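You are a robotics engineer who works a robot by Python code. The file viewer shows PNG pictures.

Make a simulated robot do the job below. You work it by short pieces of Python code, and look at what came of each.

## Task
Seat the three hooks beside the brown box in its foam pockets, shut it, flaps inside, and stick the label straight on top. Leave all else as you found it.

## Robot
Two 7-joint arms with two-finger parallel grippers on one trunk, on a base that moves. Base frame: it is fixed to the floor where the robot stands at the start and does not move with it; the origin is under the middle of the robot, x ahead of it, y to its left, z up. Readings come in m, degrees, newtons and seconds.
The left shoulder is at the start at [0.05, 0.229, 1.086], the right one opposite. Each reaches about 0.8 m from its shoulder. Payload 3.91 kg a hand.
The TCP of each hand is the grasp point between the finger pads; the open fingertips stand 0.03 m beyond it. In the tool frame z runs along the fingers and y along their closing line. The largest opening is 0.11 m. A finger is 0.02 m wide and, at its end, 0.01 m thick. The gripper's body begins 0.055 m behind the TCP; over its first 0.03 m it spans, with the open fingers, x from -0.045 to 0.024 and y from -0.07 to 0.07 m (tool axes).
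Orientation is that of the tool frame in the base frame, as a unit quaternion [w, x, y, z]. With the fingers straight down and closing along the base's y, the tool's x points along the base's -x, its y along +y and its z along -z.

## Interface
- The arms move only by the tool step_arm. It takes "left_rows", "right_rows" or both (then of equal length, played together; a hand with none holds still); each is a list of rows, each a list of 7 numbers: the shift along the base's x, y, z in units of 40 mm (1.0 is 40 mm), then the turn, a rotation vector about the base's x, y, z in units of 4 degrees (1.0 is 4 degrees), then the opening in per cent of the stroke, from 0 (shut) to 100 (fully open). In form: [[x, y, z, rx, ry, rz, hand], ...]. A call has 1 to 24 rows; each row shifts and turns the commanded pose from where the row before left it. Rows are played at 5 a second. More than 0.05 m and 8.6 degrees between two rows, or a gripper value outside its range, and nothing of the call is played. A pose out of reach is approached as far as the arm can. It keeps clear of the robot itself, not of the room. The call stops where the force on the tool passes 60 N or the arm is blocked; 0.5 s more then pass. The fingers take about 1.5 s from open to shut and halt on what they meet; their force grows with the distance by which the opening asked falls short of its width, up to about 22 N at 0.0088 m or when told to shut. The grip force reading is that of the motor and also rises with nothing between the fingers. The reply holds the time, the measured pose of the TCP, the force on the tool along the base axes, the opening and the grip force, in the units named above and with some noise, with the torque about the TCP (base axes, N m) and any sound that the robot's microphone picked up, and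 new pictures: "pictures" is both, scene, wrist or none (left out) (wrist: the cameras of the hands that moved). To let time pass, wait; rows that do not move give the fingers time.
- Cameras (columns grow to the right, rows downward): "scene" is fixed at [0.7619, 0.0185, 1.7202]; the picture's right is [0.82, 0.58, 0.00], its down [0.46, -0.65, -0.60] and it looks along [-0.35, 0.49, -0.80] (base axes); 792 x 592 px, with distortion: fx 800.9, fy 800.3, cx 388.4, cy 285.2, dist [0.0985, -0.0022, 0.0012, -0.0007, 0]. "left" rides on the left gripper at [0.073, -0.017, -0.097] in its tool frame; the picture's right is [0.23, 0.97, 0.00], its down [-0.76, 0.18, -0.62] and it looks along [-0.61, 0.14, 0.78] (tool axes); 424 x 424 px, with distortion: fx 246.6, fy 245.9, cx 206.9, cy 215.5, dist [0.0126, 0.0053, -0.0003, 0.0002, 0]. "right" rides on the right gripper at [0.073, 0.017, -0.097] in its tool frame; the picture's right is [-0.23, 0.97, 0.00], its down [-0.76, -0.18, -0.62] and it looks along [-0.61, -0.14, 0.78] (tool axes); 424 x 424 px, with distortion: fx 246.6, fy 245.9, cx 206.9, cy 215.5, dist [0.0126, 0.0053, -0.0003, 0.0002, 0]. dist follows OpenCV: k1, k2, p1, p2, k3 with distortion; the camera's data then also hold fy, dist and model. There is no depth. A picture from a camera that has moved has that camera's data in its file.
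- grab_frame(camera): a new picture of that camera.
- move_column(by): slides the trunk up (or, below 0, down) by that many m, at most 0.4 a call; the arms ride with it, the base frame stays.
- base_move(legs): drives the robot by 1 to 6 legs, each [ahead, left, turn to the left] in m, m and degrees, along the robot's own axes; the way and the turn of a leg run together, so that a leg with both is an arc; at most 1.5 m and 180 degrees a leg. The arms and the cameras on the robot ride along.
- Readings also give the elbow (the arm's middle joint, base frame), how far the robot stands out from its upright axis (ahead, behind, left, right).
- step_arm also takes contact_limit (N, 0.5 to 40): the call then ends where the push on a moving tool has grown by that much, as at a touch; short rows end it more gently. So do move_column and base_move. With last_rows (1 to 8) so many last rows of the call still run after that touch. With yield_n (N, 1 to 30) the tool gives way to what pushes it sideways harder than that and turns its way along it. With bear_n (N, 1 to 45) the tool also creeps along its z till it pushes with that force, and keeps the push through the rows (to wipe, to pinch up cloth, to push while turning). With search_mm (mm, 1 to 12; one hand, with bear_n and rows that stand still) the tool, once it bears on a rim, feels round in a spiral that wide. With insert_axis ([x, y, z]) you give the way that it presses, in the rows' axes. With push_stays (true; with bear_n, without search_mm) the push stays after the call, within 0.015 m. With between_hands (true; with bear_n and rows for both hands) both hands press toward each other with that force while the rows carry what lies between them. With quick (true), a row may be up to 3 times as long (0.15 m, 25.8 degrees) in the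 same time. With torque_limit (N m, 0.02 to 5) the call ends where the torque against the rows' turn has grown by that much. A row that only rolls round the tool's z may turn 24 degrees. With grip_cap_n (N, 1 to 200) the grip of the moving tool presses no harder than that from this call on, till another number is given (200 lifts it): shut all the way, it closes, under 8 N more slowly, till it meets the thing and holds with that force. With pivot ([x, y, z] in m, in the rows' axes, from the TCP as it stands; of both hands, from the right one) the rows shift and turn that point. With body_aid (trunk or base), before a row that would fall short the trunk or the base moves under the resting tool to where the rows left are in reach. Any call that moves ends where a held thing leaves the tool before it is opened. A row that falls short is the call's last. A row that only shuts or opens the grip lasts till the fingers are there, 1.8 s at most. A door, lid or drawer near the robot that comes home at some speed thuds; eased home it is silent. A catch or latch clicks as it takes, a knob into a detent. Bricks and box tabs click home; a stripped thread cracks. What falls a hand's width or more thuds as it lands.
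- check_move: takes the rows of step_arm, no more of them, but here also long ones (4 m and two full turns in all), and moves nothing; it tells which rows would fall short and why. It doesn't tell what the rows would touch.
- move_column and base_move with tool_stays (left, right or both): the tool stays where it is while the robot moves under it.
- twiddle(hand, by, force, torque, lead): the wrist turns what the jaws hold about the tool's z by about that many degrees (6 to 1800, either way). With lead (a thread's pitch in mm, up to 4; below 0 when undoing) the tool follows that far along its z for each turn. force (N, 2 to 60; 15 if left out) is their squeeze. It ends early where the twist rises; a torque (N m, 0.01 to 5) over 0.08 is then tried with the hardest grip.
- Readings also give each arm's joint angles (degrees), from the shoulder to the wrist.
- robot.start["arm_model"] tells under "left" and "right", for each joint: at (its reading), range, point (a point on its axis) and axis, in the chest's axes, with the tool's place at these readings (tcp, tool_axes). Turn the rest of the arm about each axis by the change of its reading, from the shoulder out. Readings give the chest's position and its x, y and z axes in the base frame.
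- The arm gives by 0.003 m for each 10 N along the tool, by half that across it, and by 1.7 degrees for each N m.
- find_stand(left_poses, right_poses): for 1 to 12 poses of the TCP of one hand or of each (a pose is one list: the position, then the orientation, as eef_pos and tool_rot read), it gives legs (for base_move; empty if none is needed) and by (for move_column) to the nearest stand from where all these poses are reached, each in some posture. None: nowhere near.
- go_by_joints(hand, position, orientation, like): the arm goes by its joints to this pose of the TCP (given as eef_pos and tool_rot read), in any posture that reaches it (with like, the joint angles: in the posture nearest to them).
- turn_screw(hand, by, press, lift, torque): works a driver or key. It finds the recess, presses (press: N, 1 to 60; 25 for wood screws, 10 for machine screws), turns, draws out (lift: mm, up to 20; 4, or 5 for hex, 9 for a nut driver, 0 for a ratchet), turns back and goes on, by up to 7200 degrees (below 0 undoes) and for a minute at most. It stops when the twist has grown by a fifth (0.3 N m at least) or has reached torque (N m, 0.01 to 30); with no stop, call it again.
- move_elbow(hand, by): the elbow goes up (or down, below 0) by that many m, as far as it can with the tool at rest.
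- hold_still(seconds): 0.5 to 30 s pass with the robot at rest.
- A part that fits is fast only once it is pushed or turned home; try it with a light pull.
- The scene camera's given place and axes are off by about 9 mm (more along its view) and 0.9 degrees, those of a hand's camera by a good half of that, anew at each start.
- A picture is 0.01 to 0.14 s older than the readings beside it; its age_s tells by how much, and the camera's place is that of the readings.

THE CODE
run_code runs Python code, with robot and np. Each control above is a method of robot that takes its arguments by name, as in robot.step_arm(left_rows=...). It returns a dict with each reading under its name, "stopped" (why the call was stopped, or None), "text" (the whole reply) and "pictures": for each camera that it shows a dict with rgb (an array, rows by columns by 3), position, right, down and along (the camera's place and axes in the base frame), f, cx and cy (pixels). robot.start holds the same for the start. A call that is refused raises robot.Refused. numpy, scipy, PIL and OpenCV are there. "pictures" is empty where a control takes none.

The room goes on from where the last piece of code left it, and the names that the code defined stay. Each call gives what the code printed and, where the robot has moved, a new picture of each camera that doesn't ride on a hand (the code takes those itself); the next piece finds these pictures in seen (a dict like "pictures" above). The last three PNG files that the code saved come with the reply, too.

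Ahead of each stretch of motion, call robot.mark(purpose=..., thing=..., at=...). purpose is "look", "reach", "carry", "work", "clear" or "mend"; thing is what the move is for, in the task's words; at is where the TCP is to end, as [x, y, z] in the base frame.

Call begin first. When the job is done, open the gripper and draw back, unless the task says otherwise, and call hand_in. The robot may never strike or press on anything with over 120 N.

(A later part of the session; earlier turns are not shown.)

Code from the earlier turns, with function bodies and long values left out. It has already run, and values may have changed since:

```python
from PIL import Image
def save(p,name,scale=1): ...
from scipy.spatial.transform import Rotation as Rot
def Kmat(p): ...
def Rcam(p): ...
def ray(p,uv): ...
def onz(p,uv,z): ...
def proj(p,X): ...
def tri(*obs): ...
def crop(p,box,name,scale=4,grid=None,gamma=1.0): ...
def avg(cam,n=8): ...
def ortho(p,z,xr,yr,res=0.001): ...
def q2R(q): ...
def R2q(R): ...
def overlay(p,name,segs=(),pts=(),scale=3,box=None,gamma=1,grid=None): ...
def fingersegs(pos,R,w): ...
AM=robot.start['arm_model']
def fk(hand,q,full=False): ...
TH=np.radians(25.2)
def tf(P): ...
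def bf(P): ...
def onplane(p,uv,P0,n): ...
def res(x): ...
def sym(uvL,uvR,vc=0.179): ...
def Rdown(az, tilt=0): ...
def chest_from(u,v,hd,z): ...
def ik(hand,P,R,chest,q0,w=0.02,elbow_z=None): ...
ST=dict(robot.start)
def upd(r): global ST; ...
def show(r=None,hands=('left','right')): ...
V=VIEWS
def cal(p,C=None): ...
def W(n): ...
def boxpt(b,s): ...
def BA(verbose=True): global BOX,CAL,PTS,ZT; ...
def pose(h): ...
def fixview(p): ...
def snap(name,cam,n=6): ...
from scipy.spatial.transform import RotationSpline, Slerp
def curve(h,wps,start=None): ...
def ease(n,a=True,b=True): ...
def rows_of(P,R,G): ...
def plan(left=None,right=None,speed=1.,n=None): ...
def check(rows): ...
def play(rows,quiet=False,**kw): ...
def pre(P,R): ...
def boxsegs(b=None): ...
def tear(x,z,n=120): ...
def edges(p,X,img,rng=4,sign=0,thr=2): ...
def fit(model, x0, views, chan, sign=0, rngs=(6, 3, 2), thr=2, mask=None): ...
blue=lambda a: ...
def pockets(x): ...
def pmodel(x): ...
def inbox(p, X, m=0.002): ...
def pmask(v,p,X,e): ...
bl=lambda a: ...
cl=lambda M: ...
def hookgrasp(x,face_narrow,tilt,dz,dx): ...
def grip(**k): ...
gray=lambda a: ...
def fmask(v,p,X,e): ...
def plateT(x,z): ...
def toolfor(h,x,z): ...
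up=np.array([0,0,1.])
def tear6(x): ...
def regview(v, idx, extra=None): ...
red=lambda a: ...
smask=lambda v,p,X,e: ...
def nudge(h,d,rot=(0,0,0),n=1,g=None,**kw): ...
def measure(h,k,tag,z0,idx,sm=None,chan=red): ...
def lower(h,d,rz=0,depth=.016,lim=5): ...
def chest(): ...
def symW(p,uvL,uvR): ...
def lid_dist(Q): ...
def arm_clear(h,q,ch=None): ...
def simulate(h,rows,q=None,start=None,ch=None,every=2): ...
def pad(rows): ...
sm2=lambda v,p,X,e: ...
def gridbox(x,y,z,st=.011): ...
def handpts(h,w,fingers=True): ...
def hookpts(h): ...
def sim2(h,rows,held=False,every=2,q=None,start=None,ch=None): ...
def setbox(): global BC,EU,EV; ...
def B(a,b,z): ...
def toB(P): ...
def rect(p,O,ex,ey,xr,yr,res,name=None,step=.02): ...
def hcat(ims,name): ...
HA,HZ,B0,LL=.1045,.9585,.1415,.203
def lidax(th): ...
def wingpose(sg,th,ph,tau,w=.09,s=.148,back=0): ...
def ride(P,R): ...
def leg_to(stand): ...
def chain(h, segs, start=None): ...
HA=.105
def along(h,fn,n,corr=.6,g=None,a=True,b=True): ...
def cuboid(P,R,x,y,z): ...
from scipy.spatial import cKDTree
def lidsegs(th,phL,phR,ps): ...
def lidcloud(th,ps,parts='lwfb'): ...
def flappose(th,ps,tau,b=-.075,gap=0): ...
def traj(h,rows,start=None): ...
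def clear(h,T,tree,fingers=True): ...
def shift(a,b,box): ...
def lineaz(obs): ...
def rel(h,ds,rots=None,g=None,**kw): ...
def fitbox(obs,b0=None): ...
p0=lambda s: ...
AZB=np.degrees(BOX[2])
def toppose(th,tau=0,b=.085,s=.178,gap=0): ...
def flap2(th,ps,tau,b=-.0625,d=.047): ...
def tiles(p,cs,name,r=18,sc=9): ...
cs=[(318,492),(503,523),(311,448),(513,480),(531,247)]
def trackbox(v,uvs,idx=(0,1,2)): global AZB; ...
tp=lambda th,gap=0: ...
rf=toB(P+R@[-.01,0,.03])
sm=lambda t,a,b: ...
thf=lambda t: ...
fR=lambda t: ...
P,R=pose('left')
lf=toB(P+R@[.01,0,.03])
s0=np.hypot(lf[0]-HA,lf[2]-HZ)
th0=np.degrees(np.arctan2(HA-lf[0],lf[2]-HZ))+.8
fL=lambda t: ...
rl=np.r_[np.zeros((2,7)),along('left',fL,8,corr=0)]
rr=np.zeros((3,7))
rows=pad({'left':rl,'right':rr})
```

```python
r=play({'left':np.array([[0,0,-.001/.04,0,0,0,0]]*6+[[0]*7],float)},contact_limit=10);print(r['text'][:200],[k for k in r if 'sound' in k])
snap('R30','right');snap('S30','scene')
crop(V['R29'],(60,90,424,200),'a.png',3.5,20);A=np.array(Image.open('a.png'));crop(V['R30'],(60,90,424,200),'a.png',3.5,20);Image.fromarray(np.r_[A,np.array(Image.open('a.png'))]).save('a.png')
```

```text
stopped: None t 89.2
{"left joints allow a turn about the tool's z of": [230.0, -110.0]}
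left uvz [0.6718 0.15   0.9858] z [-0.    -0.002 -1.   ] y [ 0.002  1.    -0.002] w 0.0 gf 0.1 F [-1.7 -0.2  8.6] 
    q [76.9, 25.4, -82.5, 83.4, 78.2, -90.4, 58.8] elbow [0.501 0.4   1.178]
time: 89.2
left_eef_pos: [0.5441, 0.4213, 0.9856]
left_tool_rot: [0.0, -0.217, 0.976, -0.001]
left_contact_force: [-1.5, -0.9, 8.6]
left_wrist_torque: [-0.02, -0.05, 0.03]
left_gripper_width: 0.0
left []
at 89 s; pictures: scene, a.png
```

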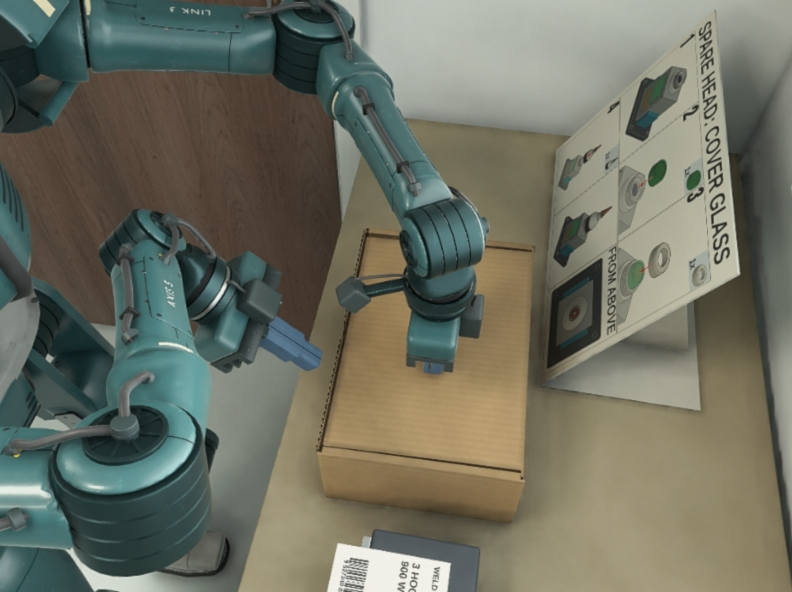

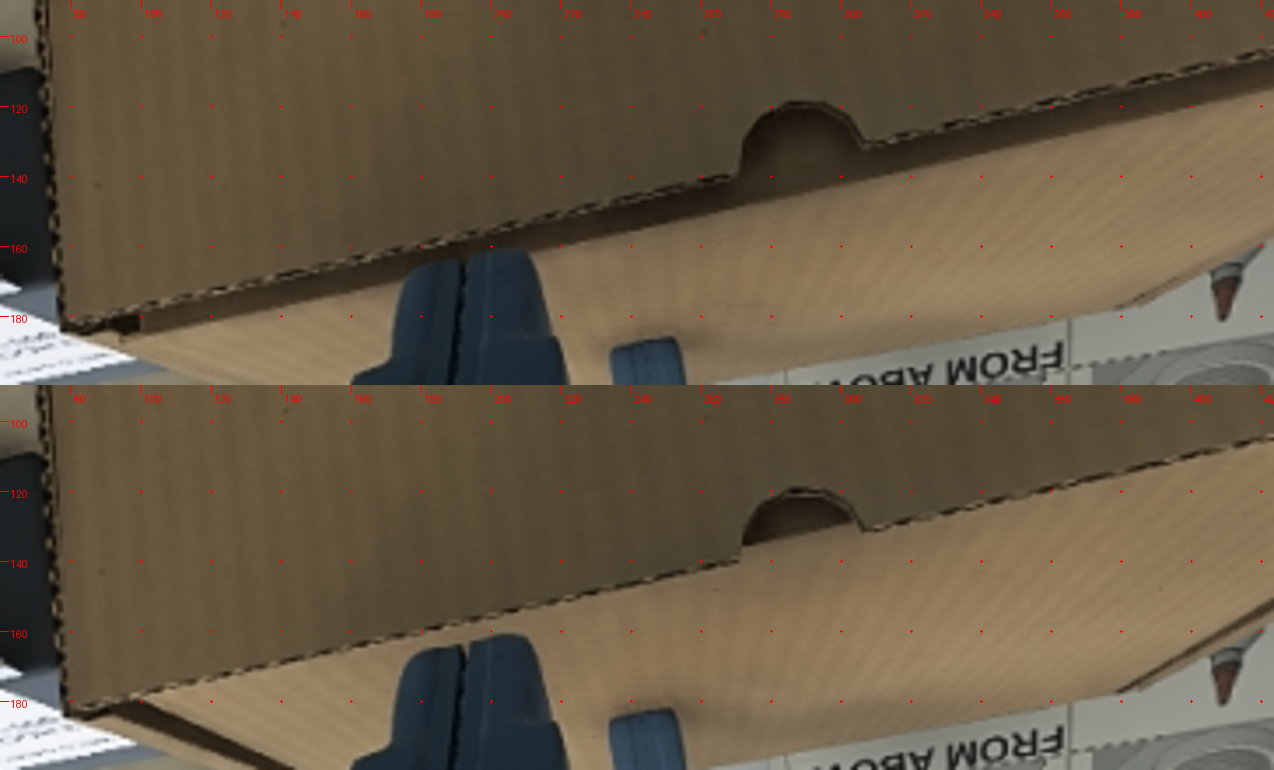

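```python
def labrect(x,n=25):
    u,v,a,z,l,w=x[:6];pitch=x[6] if len(x)>6 else 0;roll=x[7] if len(x)>7 else 0
    t=np.linspace(-.46,.46,n);o=np.ones(n)*.5
    Q=np.r_[np.c_[t*l,-o*w],np.c_[o*l,t*w],np.c_[-t*l,o*w],np.c_[-o*l,-t*w]]
    c,s=np.cos(a),np.sin(a)
    return bf(np.c_[Q@np.array([[c,s],[-s,c]])+[u,v],z+Q[:,0]*pitch+Q[:,1]*roll])
x0=[.657,-.084,-.016,.9143,.115,.077]
XL=fit(lambda x:[labrect(x)],x0,[(v,[0]) for v in('S19','R19','R21','R20','R22','R25','R1')],blue,-1,rngs=(5,3,2),thr=8,mask=fmask);print(XL)
for v in('S19','R19','R21','R22','R25'):
    print(v,fit(lambda x:[labrect(np.r_[x,XL[3:]])],XL[:3],[(v,[0])],blue,-1,rngs=(4,2),thr=8,mask=fmask)-XL[:3])
print('bar',tf(onz(W('R21'),[(92,34.5),(97,46)],XL[3]-.001)),tf(onz(W('S19'),[(363,535.7),(371,536.5)],XL[3]-.001)))
def Rside(az,pitch):
    # fingers along az, pitched down; closing line upright; camera on the right
    return (Rot.from_euler('z',az+np.degrees(TH),degrees=True)*Rot.from_euler('y',pitch,degrees=True)).as_matrix()@np.array([[0,-1,0],[0,0,-1],[1,0,0.]]).T
AZL=np.degrees(XL[2]);RG=Rside(AZL,0);print(np.linalg.det(RG))
edge=bf([XL[0],XL[1],XL[3]])-RG[:,2]*XL[4]/2
GL=edge+RG[:,2]*(.018-.03)-up*.0003;print(tf(GL))
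P,R=pose('right');mid=Slerp([0,1],Rot.from_matrix([R,RG]))
wR=[(bf([.525,.02,.985]),mid(.5).as_matrix(),14),(GL-RG[:,2]*.035,RG,22)]
rows=plan(right=wR,speed=.95)
q=simulate('right',rows['right']);print(clear('right',traj('right',rows['right']),lidcloud(90,90)));check(rows)
for Pq,Rq in((GL,RG),(GL+bf([-.01,0,.08]),RG),(B(-.07,0,.99),Rside(AZB,8))):
    o=ik('right',Pq,Rq,chest(),q);q=o[0];print(o)
```

```text
n 397 med 0.27
[ 0.6576 -0.0835 -0.0153  0.9156  0.1149  0.0759]
n 48 med 0.24
S19 [-0.0003  0.0001  0.0016]
n 66 med 0.02
R19 [-0.0017  0.0004  0.0031]
n 91 med 0.23
R21 [ 0.0012 -0.      0.0022]
n 73 med 0.23
R22 [ 0.0008 -0.0003 -0.0018]
n 62 med 0.17
R25 [-0.0005  0.0009 -0.0088]
bar [[ 0.6266 -0.0336  0.9146]
 [ 0.6354 -0.0347  0.9146]] [[ 0.625  -0.0337  0.9146]
 [ 0.6331 -0.0332  0.9146]]
1.0000000000000002
[ 0.5882 -0.0824  0.9153]
1 [0.526 0.103 0.998] [  94.   -6. -115.  116.   46.  -97.  121.] 0.0 elbow [ 0.51  -0.128  1.252] lid 0.29
3 [0.525 0.072 0.995] [  97.   -8. -121.  119.   44. -101.  116.] 0.0 elbow [ 0.508 -0.118  1.266] lid 0.297
5 [0.525 0.041 0.99 ] [  99.  -11. -130.  122.   42. -105.  112.] 0.0 elbow [ 0.504 -0.104  1.274] lid 0.301
7 [0.525 0.011 0.982] [  99.  -14. -139.  124.   39. -109.  109.] 0.0 elbow [ 0.5   -0.087  1.275] lid 0.297
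9 [ 0.531 -0.02   0.967] [  94.  -12. -147.  123.   29. -115.   99.] 4.4 elbow [ 0.505 -0.101  1.245] lid 0.286
11 [ 0.54  -0.05   0.944] [  63.   23. -128.  119.  -30. -115.   42.] 0.0 elbow [ 0.454 -0.281  1.098] lid 0.363
13 [ 0.551 -0.077  0.92 ] [  65.   24. -137.  114.  -36. -112.   40.] 0.0 elbow [ 0.454 -0.29   1.107] lid 0.368
14 [ 0.553 -0.082  0.915] [  66.   25. -139.  112.  -37. -111.   40.] 0.0 elbow [ 0.454 -0.291  1.108] lid 0.369
[0.03  0.029 0.028 0.027 0.024 0.022 0.019 0.017 0.024 0.038 0.052 0.068 0.084 0.095 0.098]
15 rows: right hand would fall short: row 11, 12, 13, 14, 15 (row 11: joint 3, 6 at its end (1 is at the shoulder); short by 0.02 m and 8.0 degrees; another posture of the arm reaches the last pose; with body_aid the robot looks for a place from which the rows are in reach)
(array([  67.8156,   24.8012, -137.2001,  108.2631,  -34.8029, -105.3867,   41.5982]), np.float64(0.0008981440059341114), array([ 0.4589, -0.2925,  1.1186]), array([ 0.3982, -0.0795,  0.9153]))
(array([  77.3703,   29.3323, -135.6093,  124.3394,  -32.0599, -108.7488,   34.0566]), np.float64(0.0025869919478009075), array([ 0.4651, -0.3146,  1.1661]), array([ 0.3882, -0.0795,  0.9953]))
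(array([  67.0902,  -11.488 , -113.7543,   88.7351,  -10.2543, -102.6981,   20.5545]), np.float64(0.008508208023778163), array([ 0.4776, -0.0955,  1.1164]), array([0.4124, 0.1804, 1.0165]))
at 89 s; pictures: scene
```

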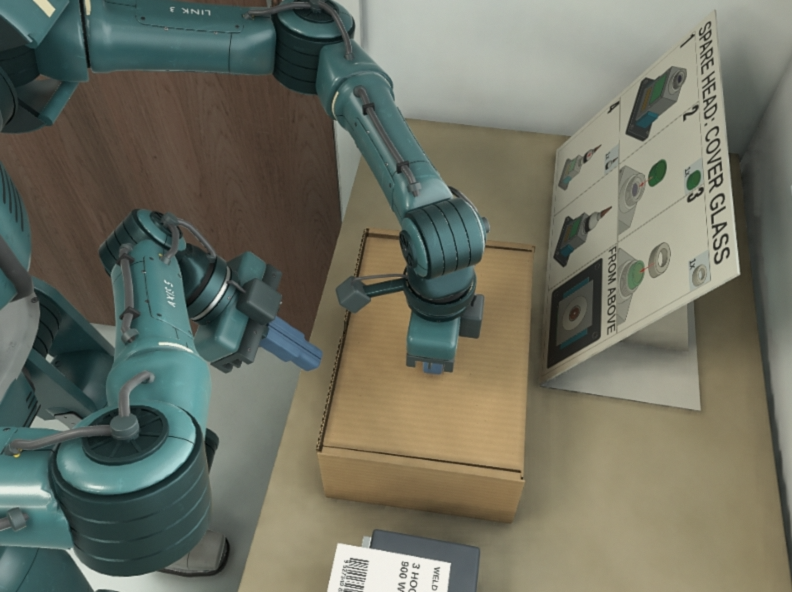

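```python
P,R=pose('right');q0=np.array(ST['right_joint angles']);tree=lidcloud(90,90)
pre=(GL-RG[:,2]*.035,RG)
for ez in(1.08,1.04,1.0):
    q1,e,el,wr=ik('right',*pre,chest(),[40,40,-100,110,-40,-80,40],w=.002,elbow_z=ez);print('goal',q1.round(0),el)
    T=[]
    C,RC=chest()
    for t in np.linspace(0,1,9):
        p,r_=fk('right',q0+(q1-q0)*t);T.append((C+RC@p,RC@r_,0))
    print(np.array([tf(t[0]) for t in T]).round(3).tolist());print(clear('right',T,tree))
for ez in(1.12,1.06):
    q1,e,el,wr=ik('right',P,R,chest(),q0,w=.002,elbow_z=ez);print('start',q1.round(0),e,el)
    simulate('right',rows['right'],q=q1,every=3)
```

```text
goal [  56.   32. -127.  112.  -47. -104.   31.] [ 0.4166 -0.3246  1.0802]
[[0.526, 0.124, 0.999], [0.555, 0.106, 0.989], [0.578, 0.083, 0.978], [0.593, 0.056, 0.966], [0.601, 0.028, 0.954], [0.6, -0.001, 0.942], [0.592, -0.029, 0.932], [0.576, -0.057, 0.922], [0.553, -0.082, 0.915]]
[0.03  0.003 0.001 0.001 0.001 0.011 0.032 0.061 0.098]
goal [  39.   39. -105.  112.  -59.  -90.   21.] [ 0.3509 -0.3522  1.0401]
[[0.526, 0.124, 0.999], [0.552, 0.118, 0.991], [0.574, 0.103, 0.98], [0.591, 0.08, 0.968], [0.601, 0.051, 0.955], [0.603, 0.017, 0.942], [0.595, -0.017, 0.931], [0.578, -0.051, 0.922], [0.553, -0.082, 0.915]]
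[0.03  0.005 0.003 0.001 0.    0.001 0.027 0.057 0.098]
goal [ 16.  40. -78. 112. -70. -74.  13.] [ 0.27   -0.3519  1.    ]
[[0.526, 0.124, 0.999], [0.543, 0.138, 0.993], [0.563, 0.137, 0.987], [0.583, 0.119, 0.979], [0.598, 0.088, 0.967], [0.603, 0.046, 0.952], [0.598, 0.001, 0.937], [0.581, -0.044, 0.924], [0.553, -0.082, 0.915]]
[0.03  0.012 0.002 0.003 0.001 0.    0.011 0.051 0.098]
start [  67.    1.  -95.  114.   26. -109.  103.] 3.737321286266179e-05 [ 0.4884 -0.1598  1.1203]
2 [0.525 0.088 0.997] [  72.    2. -103.  118.   24. -114.   97.] 0.0 elbow [ 0.497 -0.168  1.142] lid 0.283
5 [0.525 0.041 0.99 ] [  85.   -1. -121.  122.   28. -115.   97.] 0.0 elbow [ 0.51  -0.156  1.202] lid 0.278
8 [ 0.527 -0.004  0.976] [  94.  -10. -141.  124.   31. -115.  101.] 0.0 elbow [ 0.507 -0.11   1.246] lid 0.286
11 [ 0.54  -0.05   0.944] [  63.   23. -128.  119.  -30. -115.   42.] 0.0 elbow [ 0.454 -0.281  1.098] lid 0.363
14 [ 0.553 -0.082  0.915] [  66.   25. -139.  112.  -37. -111.   40.] 0.0 elbow [ 0.454 -0.291  1.108] lid 0.369
start [  54.    1.  -85.  114.   12. -113.   90.] 6.327127251973283e-05 [ 0.4549 -0.1587  1.0602]
2 [0.525 0.088 0.997] [  69.    3. -100.  118.   21. -115.   93.] 0.0 elbow [ 0.49  -0.172  1.125] lid 0.289
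5 [0.525 0.041 0.99 ] [  85.   -1. -121.  122.   28. -115.   97.] 0.0 elbow [ 0.51  -0.156  1.202] lid 0.278
8 [ 0.527 -0.004  0.976] [  94.  -10. -141.  124.   31. -115.  101.] 0.0 elbow [ 0.507 -0.11   1.246] lid 0.286
11 [ 0.54  -0.05   0.944] [  63.   23. -128.  119.  -30. -115.   42.] 0.0 elbow [ 0.454 -0.281  1.098] lid 0.363
14 [ 0.553 -0.082  0.915] [  66.   25. -139.  112.  -37. -111.   40.] 0.0 elbow [ 0.454 -0.291  1.108] lid 0.369
at 89 s; pictures: none, as the robot has not moved
```

```python
def simq(h,wps,start,q,ch,n):
    Pp,Rr,_=curve(h,wps,start)[1](np.linspace(0,1,n+1));rg=np.array(AM[h]['range']);m=99;E=0
    for p,r_ in zip(Pp[1:],Rr[1:].as_matrix()):
        q,e,el,wr=ik(h,p,r_,ch,q);mm=np.minimum(q-rg[:,0],rg[:,1]-q)
        if mm.min()<m: m=mm.min();j=mm.argmin()+1
        E=max(E,e)
    return q,(round(float(m),1),int(j),round(float(E),1))
C1,R1=chest()
for stand in[(.10,.06,-1),(.10,.07,-8),(.08,.08,-10),(.12,.07,-14),(.06,.09,-12)]:
    ch2=chest_from(*stand,1.24);s0=ride(*pose('right'))
    q,m1=simq('right',[pre],s0,q0,ch2,10)
    q2,m2=simq('right',[(GL,RG),(GL+bf([-.005,0,.08]),RG),(B(-.07,0,.99),Rside(AZB,8)),(B(-.11,0,.99),Rside(AZB,8))],pre,q,ch2,10)
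    ql=ik('left',B(.05,0,.99),Rdown(AZB,0),ch2,ST['left_joint angles'])
    print(stand,tf(s0[0]).round(3),q.round(0),m1,q2.round(0),m2,ql[0].round(0),round(ql[1],1))
```

```text
(0.1, 0.06, -1) [0.466 0.125 0.998] [  76.   16. -147.  105.  -22. -107.   53.] (0.0, 3, 0.0) [  78.  -16. -123.   86.    4. -100.   32.] (1.3, 3, 0.0) [ 81.  13. -82.  45.  79. -88.  34.] 0.0
(0.1, 0.07, -8) [0.472 0.089 0.998] [  77.   11. -147.  102.  -23. -102.   53.] (0.0, 3, 0.0) [  78.  -21. -124.   83.    4.  -96.   32.] (1.4, 3, 0.0) [ 79.  25. -81.  58.  80. -89.  41.] 0.0
(0.08, 0.08, -10) [0.452 0.086 0.998] [  79.   10. -147.   98.  -22.  -96.   54.] (0.0, 3, 0.0) [  80.  -22. -125.   80.    5.  -91.   33.] (0.8, 2, 0.0) [ 80.  24. -81.  52.  80. -88.  38.] 0.0
(0.12, 0.07, -14) [0.492 0.051 0.998] [  77.    6. -147.  101.  -24. -100.   52.] (0.0, 3, 0.0) [  70.  -23. -119.   82.   -6.  -95.   23.] (0.0, 2, 0.0) [ 77.  39. -80.  75.  80. -89.  49.] 0.0
(0.06, 0.09, -12) [0.432 0.084 0.998] [  80.    8. -147.   93.  -22.  -91.   56.] (0.0, 3, 0.0) [  80.  -22. -125.   77.    4.  -86.   32.] (0.0, 2, 0.0) [ 81.  22. -81.  45.  80. -88.  35.] 0.0
at 89 s; pictures: none, as the robot has not moved
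```

```python
disp=cKDTree(bf(np.r_[gridbox((.625,.745),(-.148,-.024),(.84,.915),.004),gridbox((.6,.63),(-.122,-.045),(.914,.916),.003)]))
for stand in[(.09,.07,-6),(.085,.08,-8)]:
  ch2=chest_from(*stand,1.24);C,RC=ch2
  pre2=(GL-RG[:,2]*.055,RG)
  for ez in(1.06,1.03):
    q1,e,el,wr=ik('right',*pre2,ch2,[40,40,-100,110,-40,-80,40],w=.002,elbow_z=ez);print(stand,'goal',q1.round(0),el)
    T=[]
    for t in np.linspace(0,1,11):
        p,r_=fk('right',q0+(q1-q0)*t);T.append((C+RC@p,RC@r_,0))
    print(np.minimum(clear('right',T,tree),clear('right',T,disp)),min((handpts('right',0)@R_.T+P_)[:,2].min() for P_,R_,_ in T))
    q2,m2=simq('right',[(GL,RG),(GL+bf([-.005,0,.08]),RG),(B(-.07,0,.99),Rside(AZB,8)),(B(-.11,0,.99),Rside(AZB,8))],pre2,q1,ch2,10);print(q2.round(0),m2)
  print(ik('left',B(.05,0,.99),Rdown(AZB,0),ch2,ST['left_joint angles']))
```

```text
(0.09, 0.07, -6) goal [  49.   33. -109.  104.  -51.  -85.   26.] [ 0.2984 -0.3383  1.06  ]
[0.083 0.059 0.036 0.018 0.003 0.001 0.005 0.026 0.015 0.022 0.037] 0.8592794191311692
[ 54. -10. -99.  83. -27. -90.   6.] (12.4, 2, 0.0)
(0.09, 0.07, -6) goal [ 38.  36. -95. 104. -58. -76.  20.] [ 0.2573 -0.3429  1.03  ]
[0.083 0.062 0.04  0.023 0.004 0.002 0.001 0.013 0.018 0.021 0.037] 0.8592793936452234
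[ 45.  -9. -90.  83. -37. -85.  -2.] (12.8, 2, 0.0)
(array([ 80.3029,  19.1935, -81.2155,  49.6461,  79.4357, -88.2876,  36.6996]), np.float64(0.012014485493366735), array([0.4662, 0.3445, 1.1927]), array([0.7206, 0.1846, 1.18  ]))
(0.085, 0.08, -8) goal [  49.   33. -108.  103.  -52.  -81.   26.] [ 0.28   -0.3345  1.06  ]
[0.087 0.062 0.04  0.02  0.005 0.001 0.006 0.027 0.016 0.022 0.037] 0.8592794181848517
[ 54. -10. -99.  83. -28. -88.   5.] (12.1, 2, 0.0)
(0.085, 0.08, -8) goal [ 38.  35. -94. 103. -58. -73.  20.] [ 0.2402 -0.3367  1.03  ]
[0.087 0.065 0.043 0.026 0.006 0.002 0.001 0.014 0.018 0.021 0.037] 0.8592793939327343
[ 45.  -9. -90.  83. -37. -83.  -2.] (12.5, 2, 0.0)
(array([ 80.1949,  20.7105, -81.0532,  50.2797,  79.4839, -88.3053,  37.7999]), np.float64(0.011376311897564908), array([0.4694, 0.3493, 1.1926]), array([0.7206, 0.1846, 1.18  ]))
at 89 s; pictures: none, as the robot has not moved
```

```python
P,R=pose('left');wl=(bf([.725,.25,1.055]),Rdown(AZB+4.5))
robot.mark(purpose='clear',thing='lid of the box',at=wl[0].tolist())
r=play(plan(left=[(P+up*.02,R),wl],speed=.7))
snap('R31','right');snap('S31','scene');snap('L31','left')
crop(V['R30'],(60,90,424,200),'a.png',3.5,20);A=np.array(Image.open('a.png'));crop(V['R31'],(60,90,424,200),'a.png',3.5,20);Image.fromarray(np.r_[A,np.array(Image.open('a.png'))]).save('a.png')
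```

```text
stopped: None t 90.9
{"left joints allow a turn about the tool's z of": [220.0, -120.0]}
left uvz [0.7225 0.2512 1.0537] z [ 0.002 -0.002 -1.   ] y [-0.097  0.995 -0.002] w 0.0 gf 0.1 F [0.1 0.2 0.1] 
    q [83.5, 33.6, -78.4, 75.1, 82.6, -96.0, 47.8] elbow [0.486 0.437 1.212]
at 91 s; pictures: scene, a.png
```

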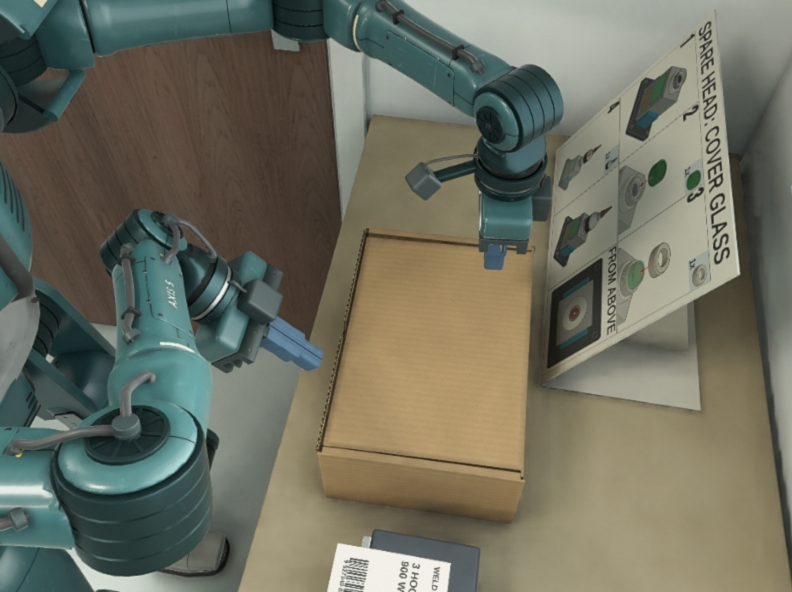

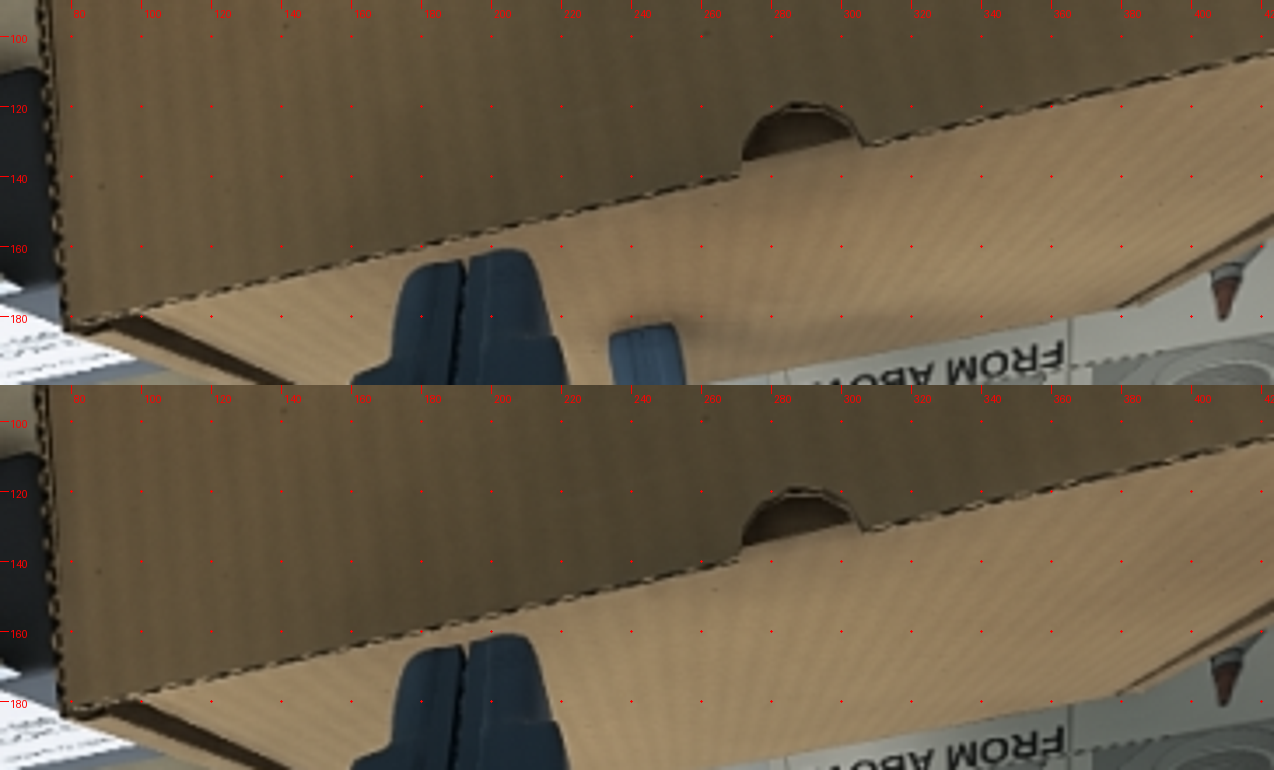

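```python
leg=leg_to((.09,.07,-6));print(leg)
robot.mark(purpose='reach',thing='label',at=pre[0].tolist())
r=robot.base_move(legs=[leg]);show(r)
P,R=pose('right');q0=np.array(ST['right_joint angles'])
rows=plan(right=[(*pre,22)],speed=.95)
q=simulate('right',rows['right'],every=3);T=traj('right',rows['right']);print(np.minimum(clear('right',T,tree),clear('right',T,disp)));check(rows)
for ez in(1.12,1.07):
    q1,e,el,wr=ik('right',P,R,chest(),q0,w=.002,elbow_z=ez);print('start',q1.round(0),e,el)
    simulate('right',rows['right'],q=q1,every=3)
```

```text
[np.float64(-0.0707402625000789), np.float64(0.0037385305501828722), np.float64(-4.600000000000003)]
stopped: None t 92.2
left uvz [0.6688 0.2157 1.0536] z [ 0.002 -0.002 -1.   ] y [-0.022  1.    -0.002] w 0.0 gf 0.1 F [-0.4  0.8 -0.1] 
    q [83.5, 33.4, -78.5, 74.8, 82.6, -96.1, 47.7] elbow [0.445 0.419 1.212]
right uvz [0.4631 0.104  0.9993] z [ 0.681 -0.063 -0.73 ] y [0.093 0.996 0.001] w 0.0 gf 0.1 F [-0.5 -0.3  1. ] 
    q [91.4, -4.7, -110.6, 113.9, 45.6, -93.8, 124.3] elbow [ 0.427 -0.152  1.238]
2 [0.477 0.074 0.986] [  94.   -6. -119.  114.   43.  -95.  117.] 0.0 elbow [ 0.427 -0.143  1.254] lid 0.366
5 [0.496 0.036 0.968] [  97.  -10. -131.  113.   38.  -97.  109.] 0.0 elbow [ 0.425 -0.128  1.263] lid 0.368
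8 [ 0.515 -0.003  0.951] [  97.  -14. -146.  112.   31.  -99.  103.] 0.0 elbow [ 0.423 -0.108  1.261] lid 0.365
11 [ 0.534 -0.042  0.933] [  85.   -0. -147.  108.    4. -106.   77.] 0.0 elbow [ 0.425 -0.182  1.199] lid 0.361
14 [ 0.551 -0.077  0.917] [  78.   12. -147.  103.  -20. -103.   55.] 0.0 elbow [ 0.406 -0.245  1.161] lid 0.386
15 [ 0.553 -0.082  0.915] [  78.   13. -147.  102.  -22. -102.   53.] 0.0 elbow [ 0.404 -0.252  1.158] lid 0.389
[0.078 0.071 0.064 0.057 0.049 0.042 0.036 0.032 0.032 0.038 0.048 0.038 0.03  0.024 0.021 0.02 ]
16 rows: every row is in reach
start [  67.    1.  -94.  114.   26. -109.  103.] 3.736536614553632e-05 [ 0.4036 -0.1759  1.1202]
2 [0.477 0.074 0.986] [  72.    2. -103.  114.   23. -109.   96.] 0.0 elbow [ 0.41  -0.186  1.14 ] lid 0.369
5 [0.496 0.036 0.968] [  77.    4. -116.  113.   17. -108.   87.] 0.0 elbow [ 0.417 -0.195  1.163] lid 0.367
8 [ 0.515 -0.003  0.951] [  82.    3. -130.  112.   10. -107.   80.] 0.0 elbow [ 0.421 -0.197  1.182] lid 0.366
11 [ 0.534 -0.042  0.933] [  84.    2. -145.  108.    2. -106.   74.] 0.0 elbow [ 0.423 -0.192  1.192] lid 0.364
14 [ 0.551 -0.077  0.917] [  78.   12. -147.  103.  -20. -103.   55.] 0.0 elbow [ 0.406 -0.245  1.161] lid 0.386
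15 [ 0.553 -0.082  0.915] [  78.   13. -147.  102.  -22. -102.   53.] 0.0 elbow [ 0.404 -0.252  1.158] lid 0.389
start [  57.    1.  -87.  114.   15. -113.   92.] 5.8162853763222815e-05 [ 0.3772 -0.1738  1.0702]
2 [0.477 0.074 0.986] [  61.    4.  -95.  114.   12. -112.   85.] 0.0 elbow [ 0.388 -0.193  1.09 ] lid 0.389
5 [0.496 0.036 0.968] [  67.    7. -108.  113.    7. -111.   76.] 0.0 elbow [ 0.397 -0.214  1.115] lid 0.385
8 [ 0.515 -0.003  0.951] [  73.   10. -121.  112.   -1. -108.   68.] 0.0 elbow [ 0.404 -0.228  1.138] lid 0.384
11 [ 0.534 -0.042  0.933] [  77.   10. -136.  108.   -9. -105.   62.] 0.0 elbow [ 0.408 -0.235  1.157] lid 0.384
14 [ 0.551 -0.077  0.917] [  78.   12. -147.  103.  -20. -103.   55.] 0.0 elbow [ 0.406 -0.245  1.161] lid 0.386
15 [ 0.553 -0.082  0.915] [  78.   13. -147.  102.  -22. -102.   53.] 0.0 elbow [ 0.404 -0.252  1.158] lid 0.389
at 92 s; pictures: scene
```

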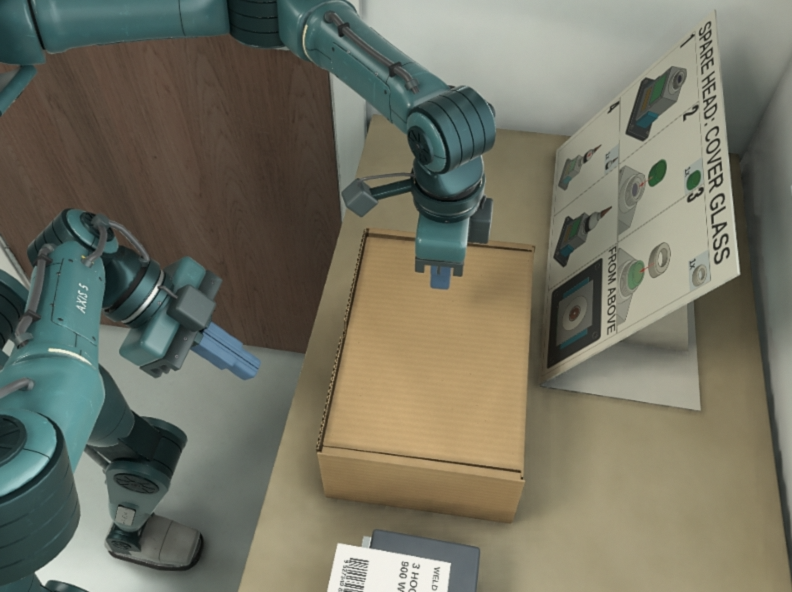

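```python
pre=(GL-RG[:,2]*.042,RG)
rows=plan(right=[(*pre,22)],speed=.9)
if check(rows):
    robot.mark(purpose='reach',thing='label',at=GL.tolist())
    r=play(rows);print(tf(pre[0]))
    snap('R32','right');snap('S32','scene');snap('L32','left')
    overlay(W('R32'),'a.png',[np.r_[labrect(XL),labrect(XL)[:1]][::4]],box=(60,60,424,300),scale=3.5,grid=20);save(V['L32'],'b.png',2)
```

```text
16 rows: every row is in reach
stopped: None t 95.9
{"right joints allow a turn about the tool's z of": [150.0, -220.0]}
right uvz [ 0.5458 -0.0829  0.9158] z [ 1.    -0.017  0.   ] y [ 0.  0. -1.] w 0.0254 gf 0.0 F [0.5 0.3 0. ] 
    q [77.2, 13.7, -146.6, 103.3, -23.3, -102.9, 52.3] elbow [ 0.4   -0.258  1.155]
[ 0.5462 -0.0818  0.9153]
at 96 s; pictures: scene, a.png, b.png
```

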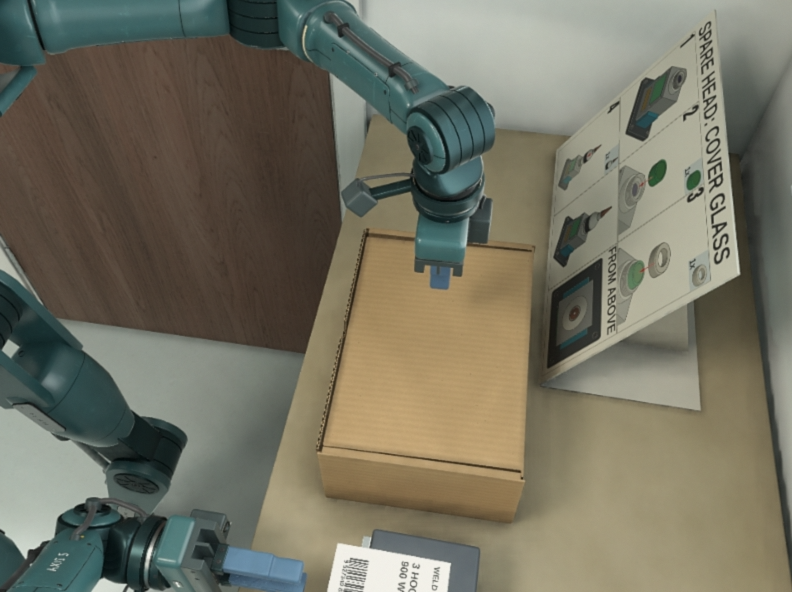

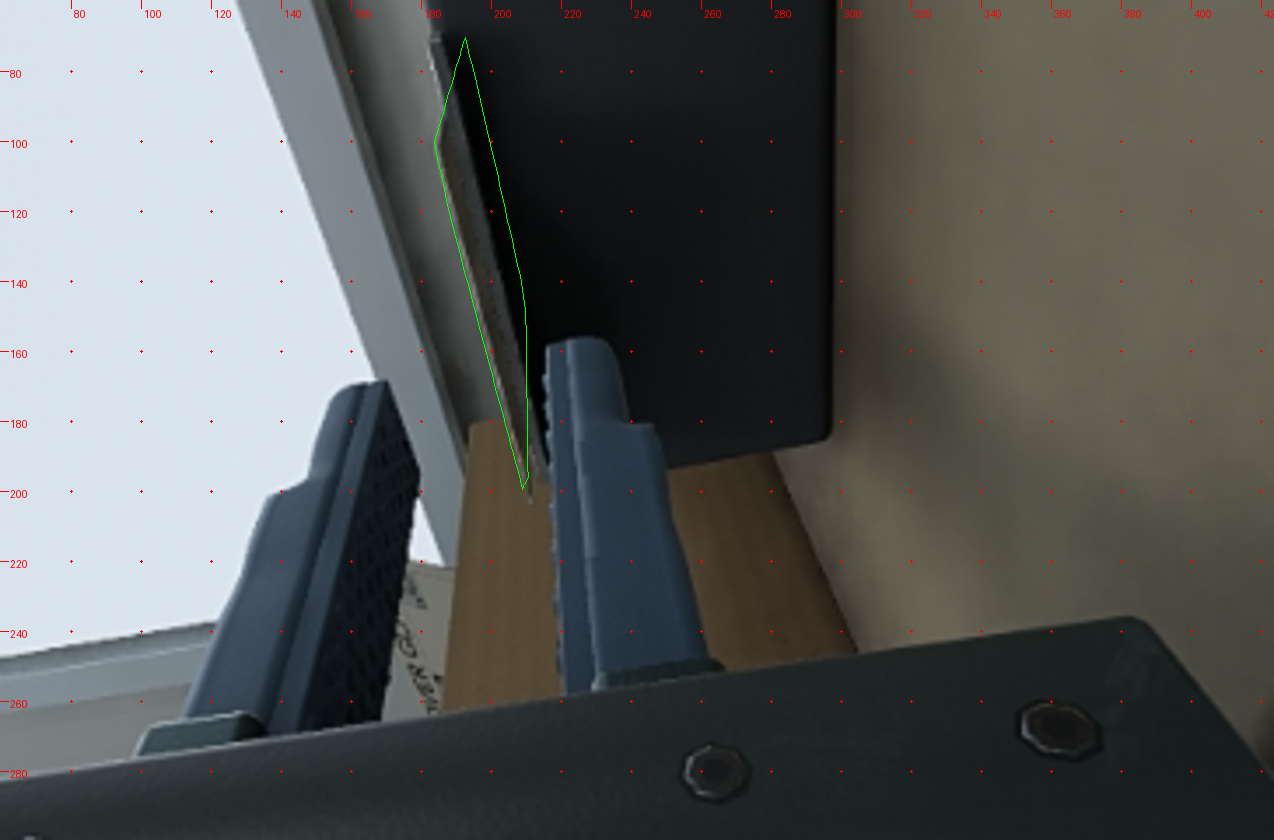

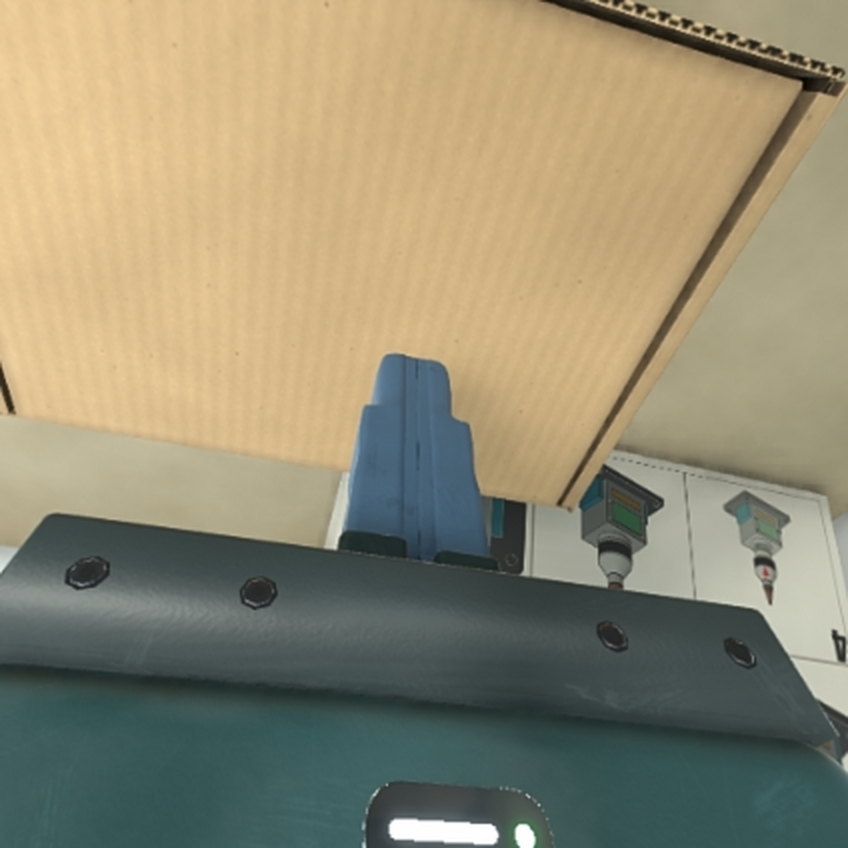

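```python
P,R,w=V['R32']['hands']['right']
E=onplane(W('R32'),[(184.5,101),(202.3,168),(211,203)],edge,RG[:,2]);print(tf(E),(E-P)@R)
print('scene finger tip',proj(W('S32'),P+R@[-.01,-.0127-.005,.03]))
dz=np.clip(E[1,2]-P[2],-.002,.002)
tgt=np.r_[GL[:2],P[2]+dz]
rows=plan(right=[(tgt,RG,16)],n=5)
r=play(rows)
r=grip(right=0,grip_cap_n=15)
snap('R33','right');snap('S33','scene')
crop(V['R33'],(120,40,320,280),'a.png',4,20,gamma=.7);crop(V['S33'],(280,510,500,592),'b.png',5,20)
```

```text
[[ 0.5996 -0.1211  0.9145]
 [ 0.6003 -0.0772  0.9144]
 [ 0.6008 -0.0469  0.9147]] [[ 0.0367  0.0011  0.055 ]
 [-0.0072  0.0012  0.055 ]
 [-0.0374  0.0009  0.0549]]
scene finger tip [304.2388 562.5126]
stopped: None t 97.9
{"right joints allow a turn about the tool's z of": [150.0, -220.0]}
right uvz [ 0.5887 -0.0819  0.9134] z [ 1.    -0.019  0.   ] y [ 0.     0.002 -1.   ] w 0.0182 gf 0.0 F [-0.4  0.5  0.4] 
    q [73.9, 17.8, -137.8, 95.8, -27.7, -92.5, 47.6] elbow [ 0.391 -0.273  1.142]
stopped: None t 98.9
{'left_mean force': [-0.16, 0.11, 0.23], 'right_mean force': [-0.2, -0.09, 0.73], "right joints allow a turn about the tool's z of": [150.0, -220.0]}
right uvz [ 0.5882 -0.0816  0.915 ] z [ 1.    -0.011  0.006] y [ 0.006  0.001 -1.   ] w 0.0002 gf 15.8 F [-0.   0.1  3.5] 
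    q [74.0, 17.9, -138.0, 95.9, -28.2, -92.5, 47.8] elbow [ 0.391 -0.275  1.142]
at 99 s; pictures: scene, a.png, b.png
```

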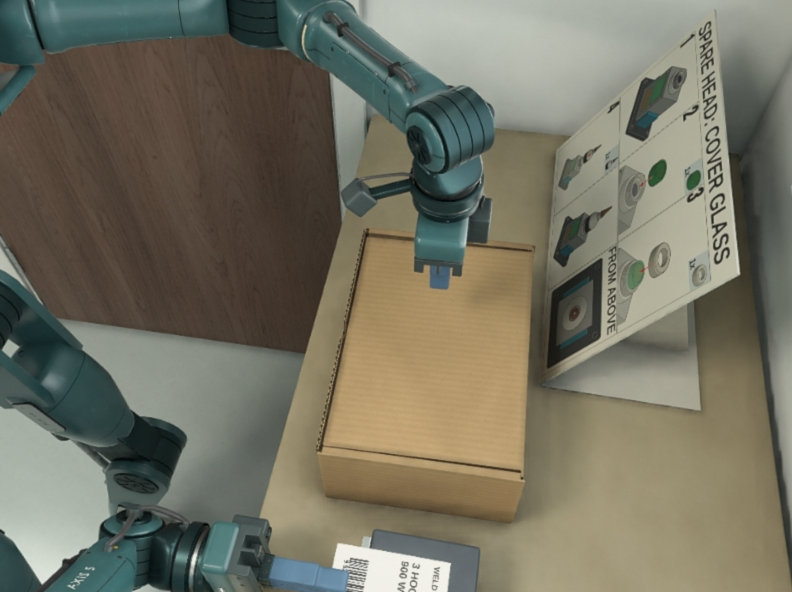

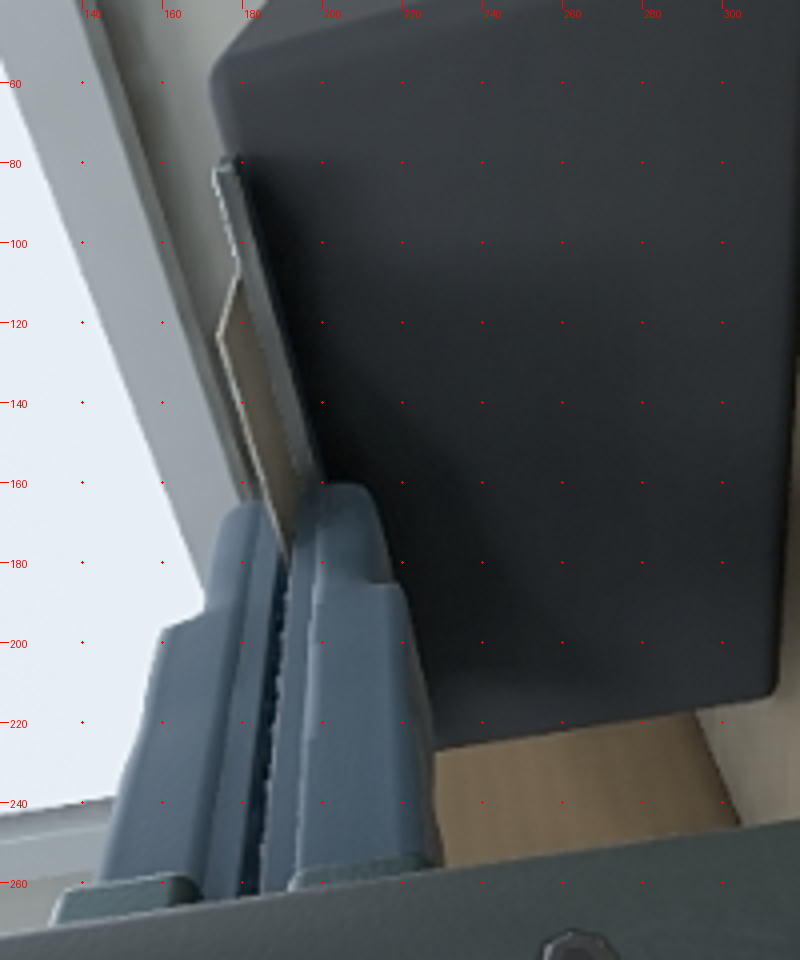

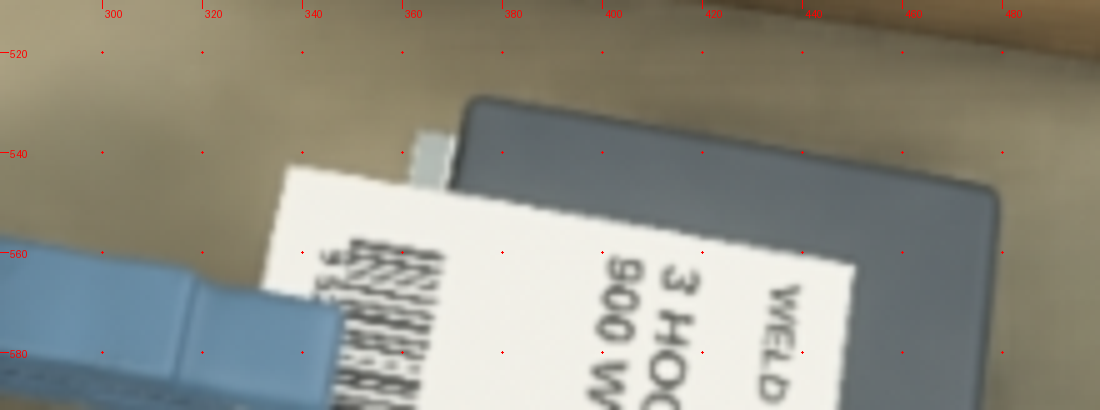

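```python
robot.mark(purpose='carry',thing='label',at=B(-.07,0,.985).tolist())
zt=RG[:,2]
r=rel('right',[up*.003-zt*.001,up*.004-zt*.002,up*.005-zt*.002,up*.005-zt*.001],contact_limit=14);print(tf(ST['right_wrist_torque']))
snap('R34','right');snap('S34','scene')
crop(V['R34'],(120,40,320,280),'a.png',4,20,gamma=.7);crop(V['S34'],(280,510,500,592),'b.png',5,20)
```

```text
stopped: None t 100.1
{"right joints allow a turn about the tool's z of": [160.0, -220.0]}
right uvz [ 0.581  -0.0811  0.9311] z [ 1.    -0.009 -0.002] y [-0.002  0.    -1.   ] w 0.0001 gf 16.5 F [ 0.3 -0.1  0.1] 
    q [71.7, 23.2, -131.1, 100.4, -32.5, -90.7, 40.8] elbow [ 0.379 -0.299  1.138]
[ 0.0128  0.0271 -0.04  ]
at 100 s; pictures: scene, a.png, b.png
```

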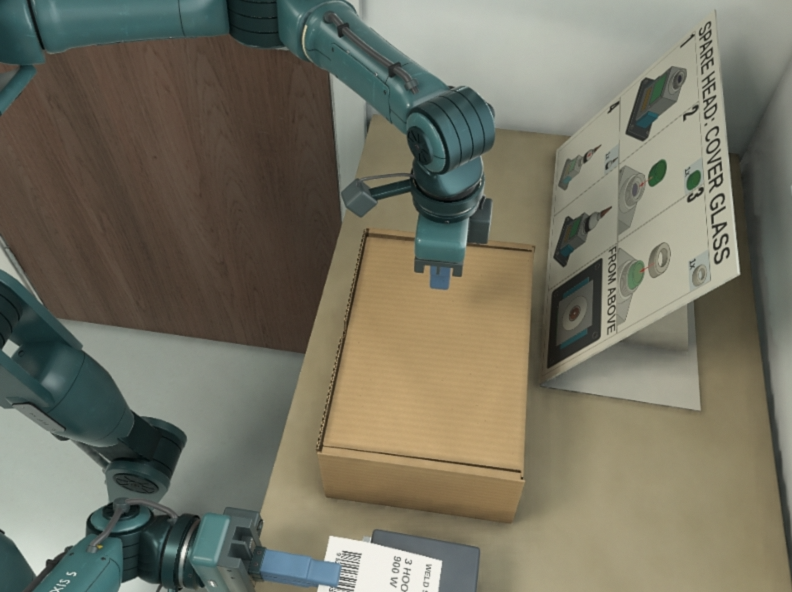

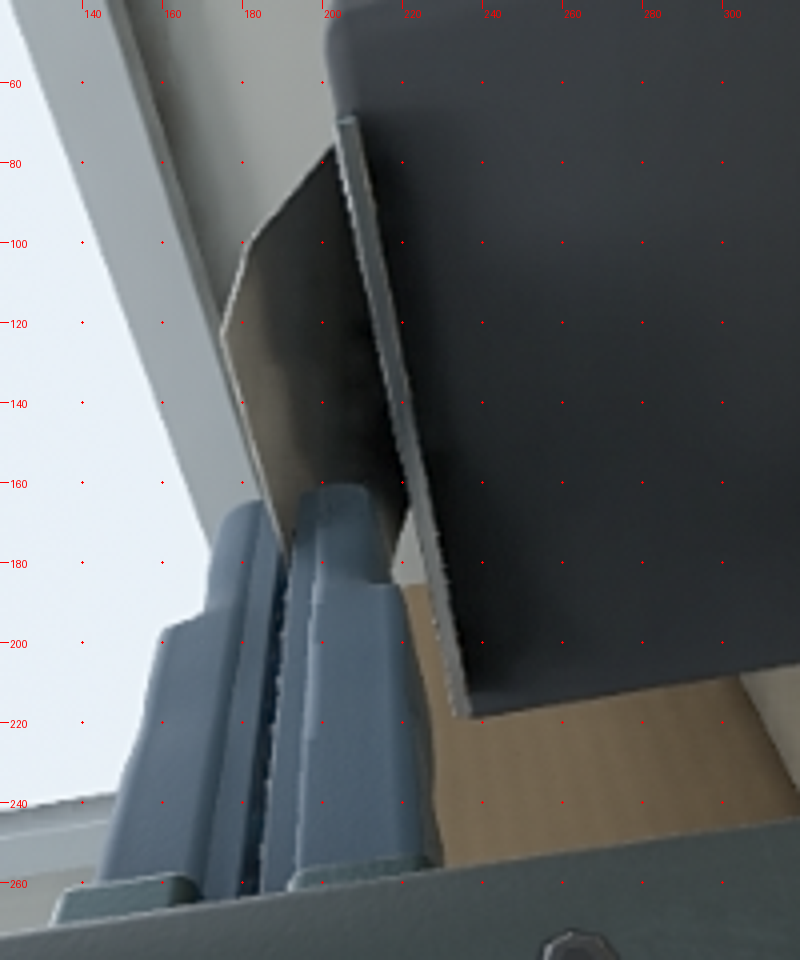

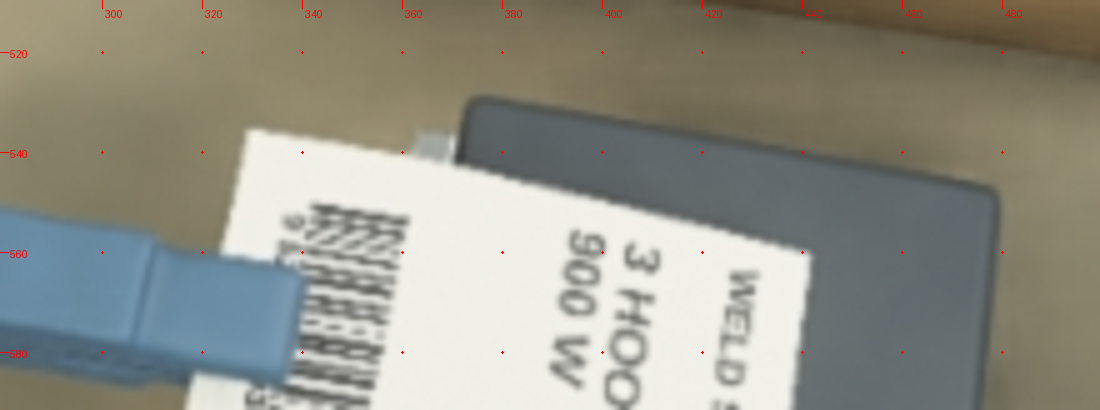

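```python
P,R=pose('right')
r=play(plan(right=[(P+up*.03+EV*.004,R),(bf([.59,-.03,1.0]),Rside(0,0))],speed=.6))
snap('R35','right');snap('S35','scene');snap('L35','left')
crop(V['R35'],(120,40,320,280),'a.png',4,10,gamma=.7);crop(V['S35'],(290,430,490,560),'b.png',6,10);save(V['L35'],'c.png',2)
```

```text
stopped: None t 101.6
{"right joints allow a turn about the tool's z of": [200.0, -220.0]}
right uvz [ 0.5886 -0.031   0.9984] z [ 1.    -0.004 -0.002] y [-0.002 -0.002 -1.   ] w 0.0001 gf 16.0 F [-0.7  0.1  0.9] 
    q [71.8, 22.8, -118.0, 107.4, -29.3, -89.9, 26.2] elbow [ 0.381 -0.294  1.138]
at 102 s; pictures: scene, a.png, b.png, c.png
```

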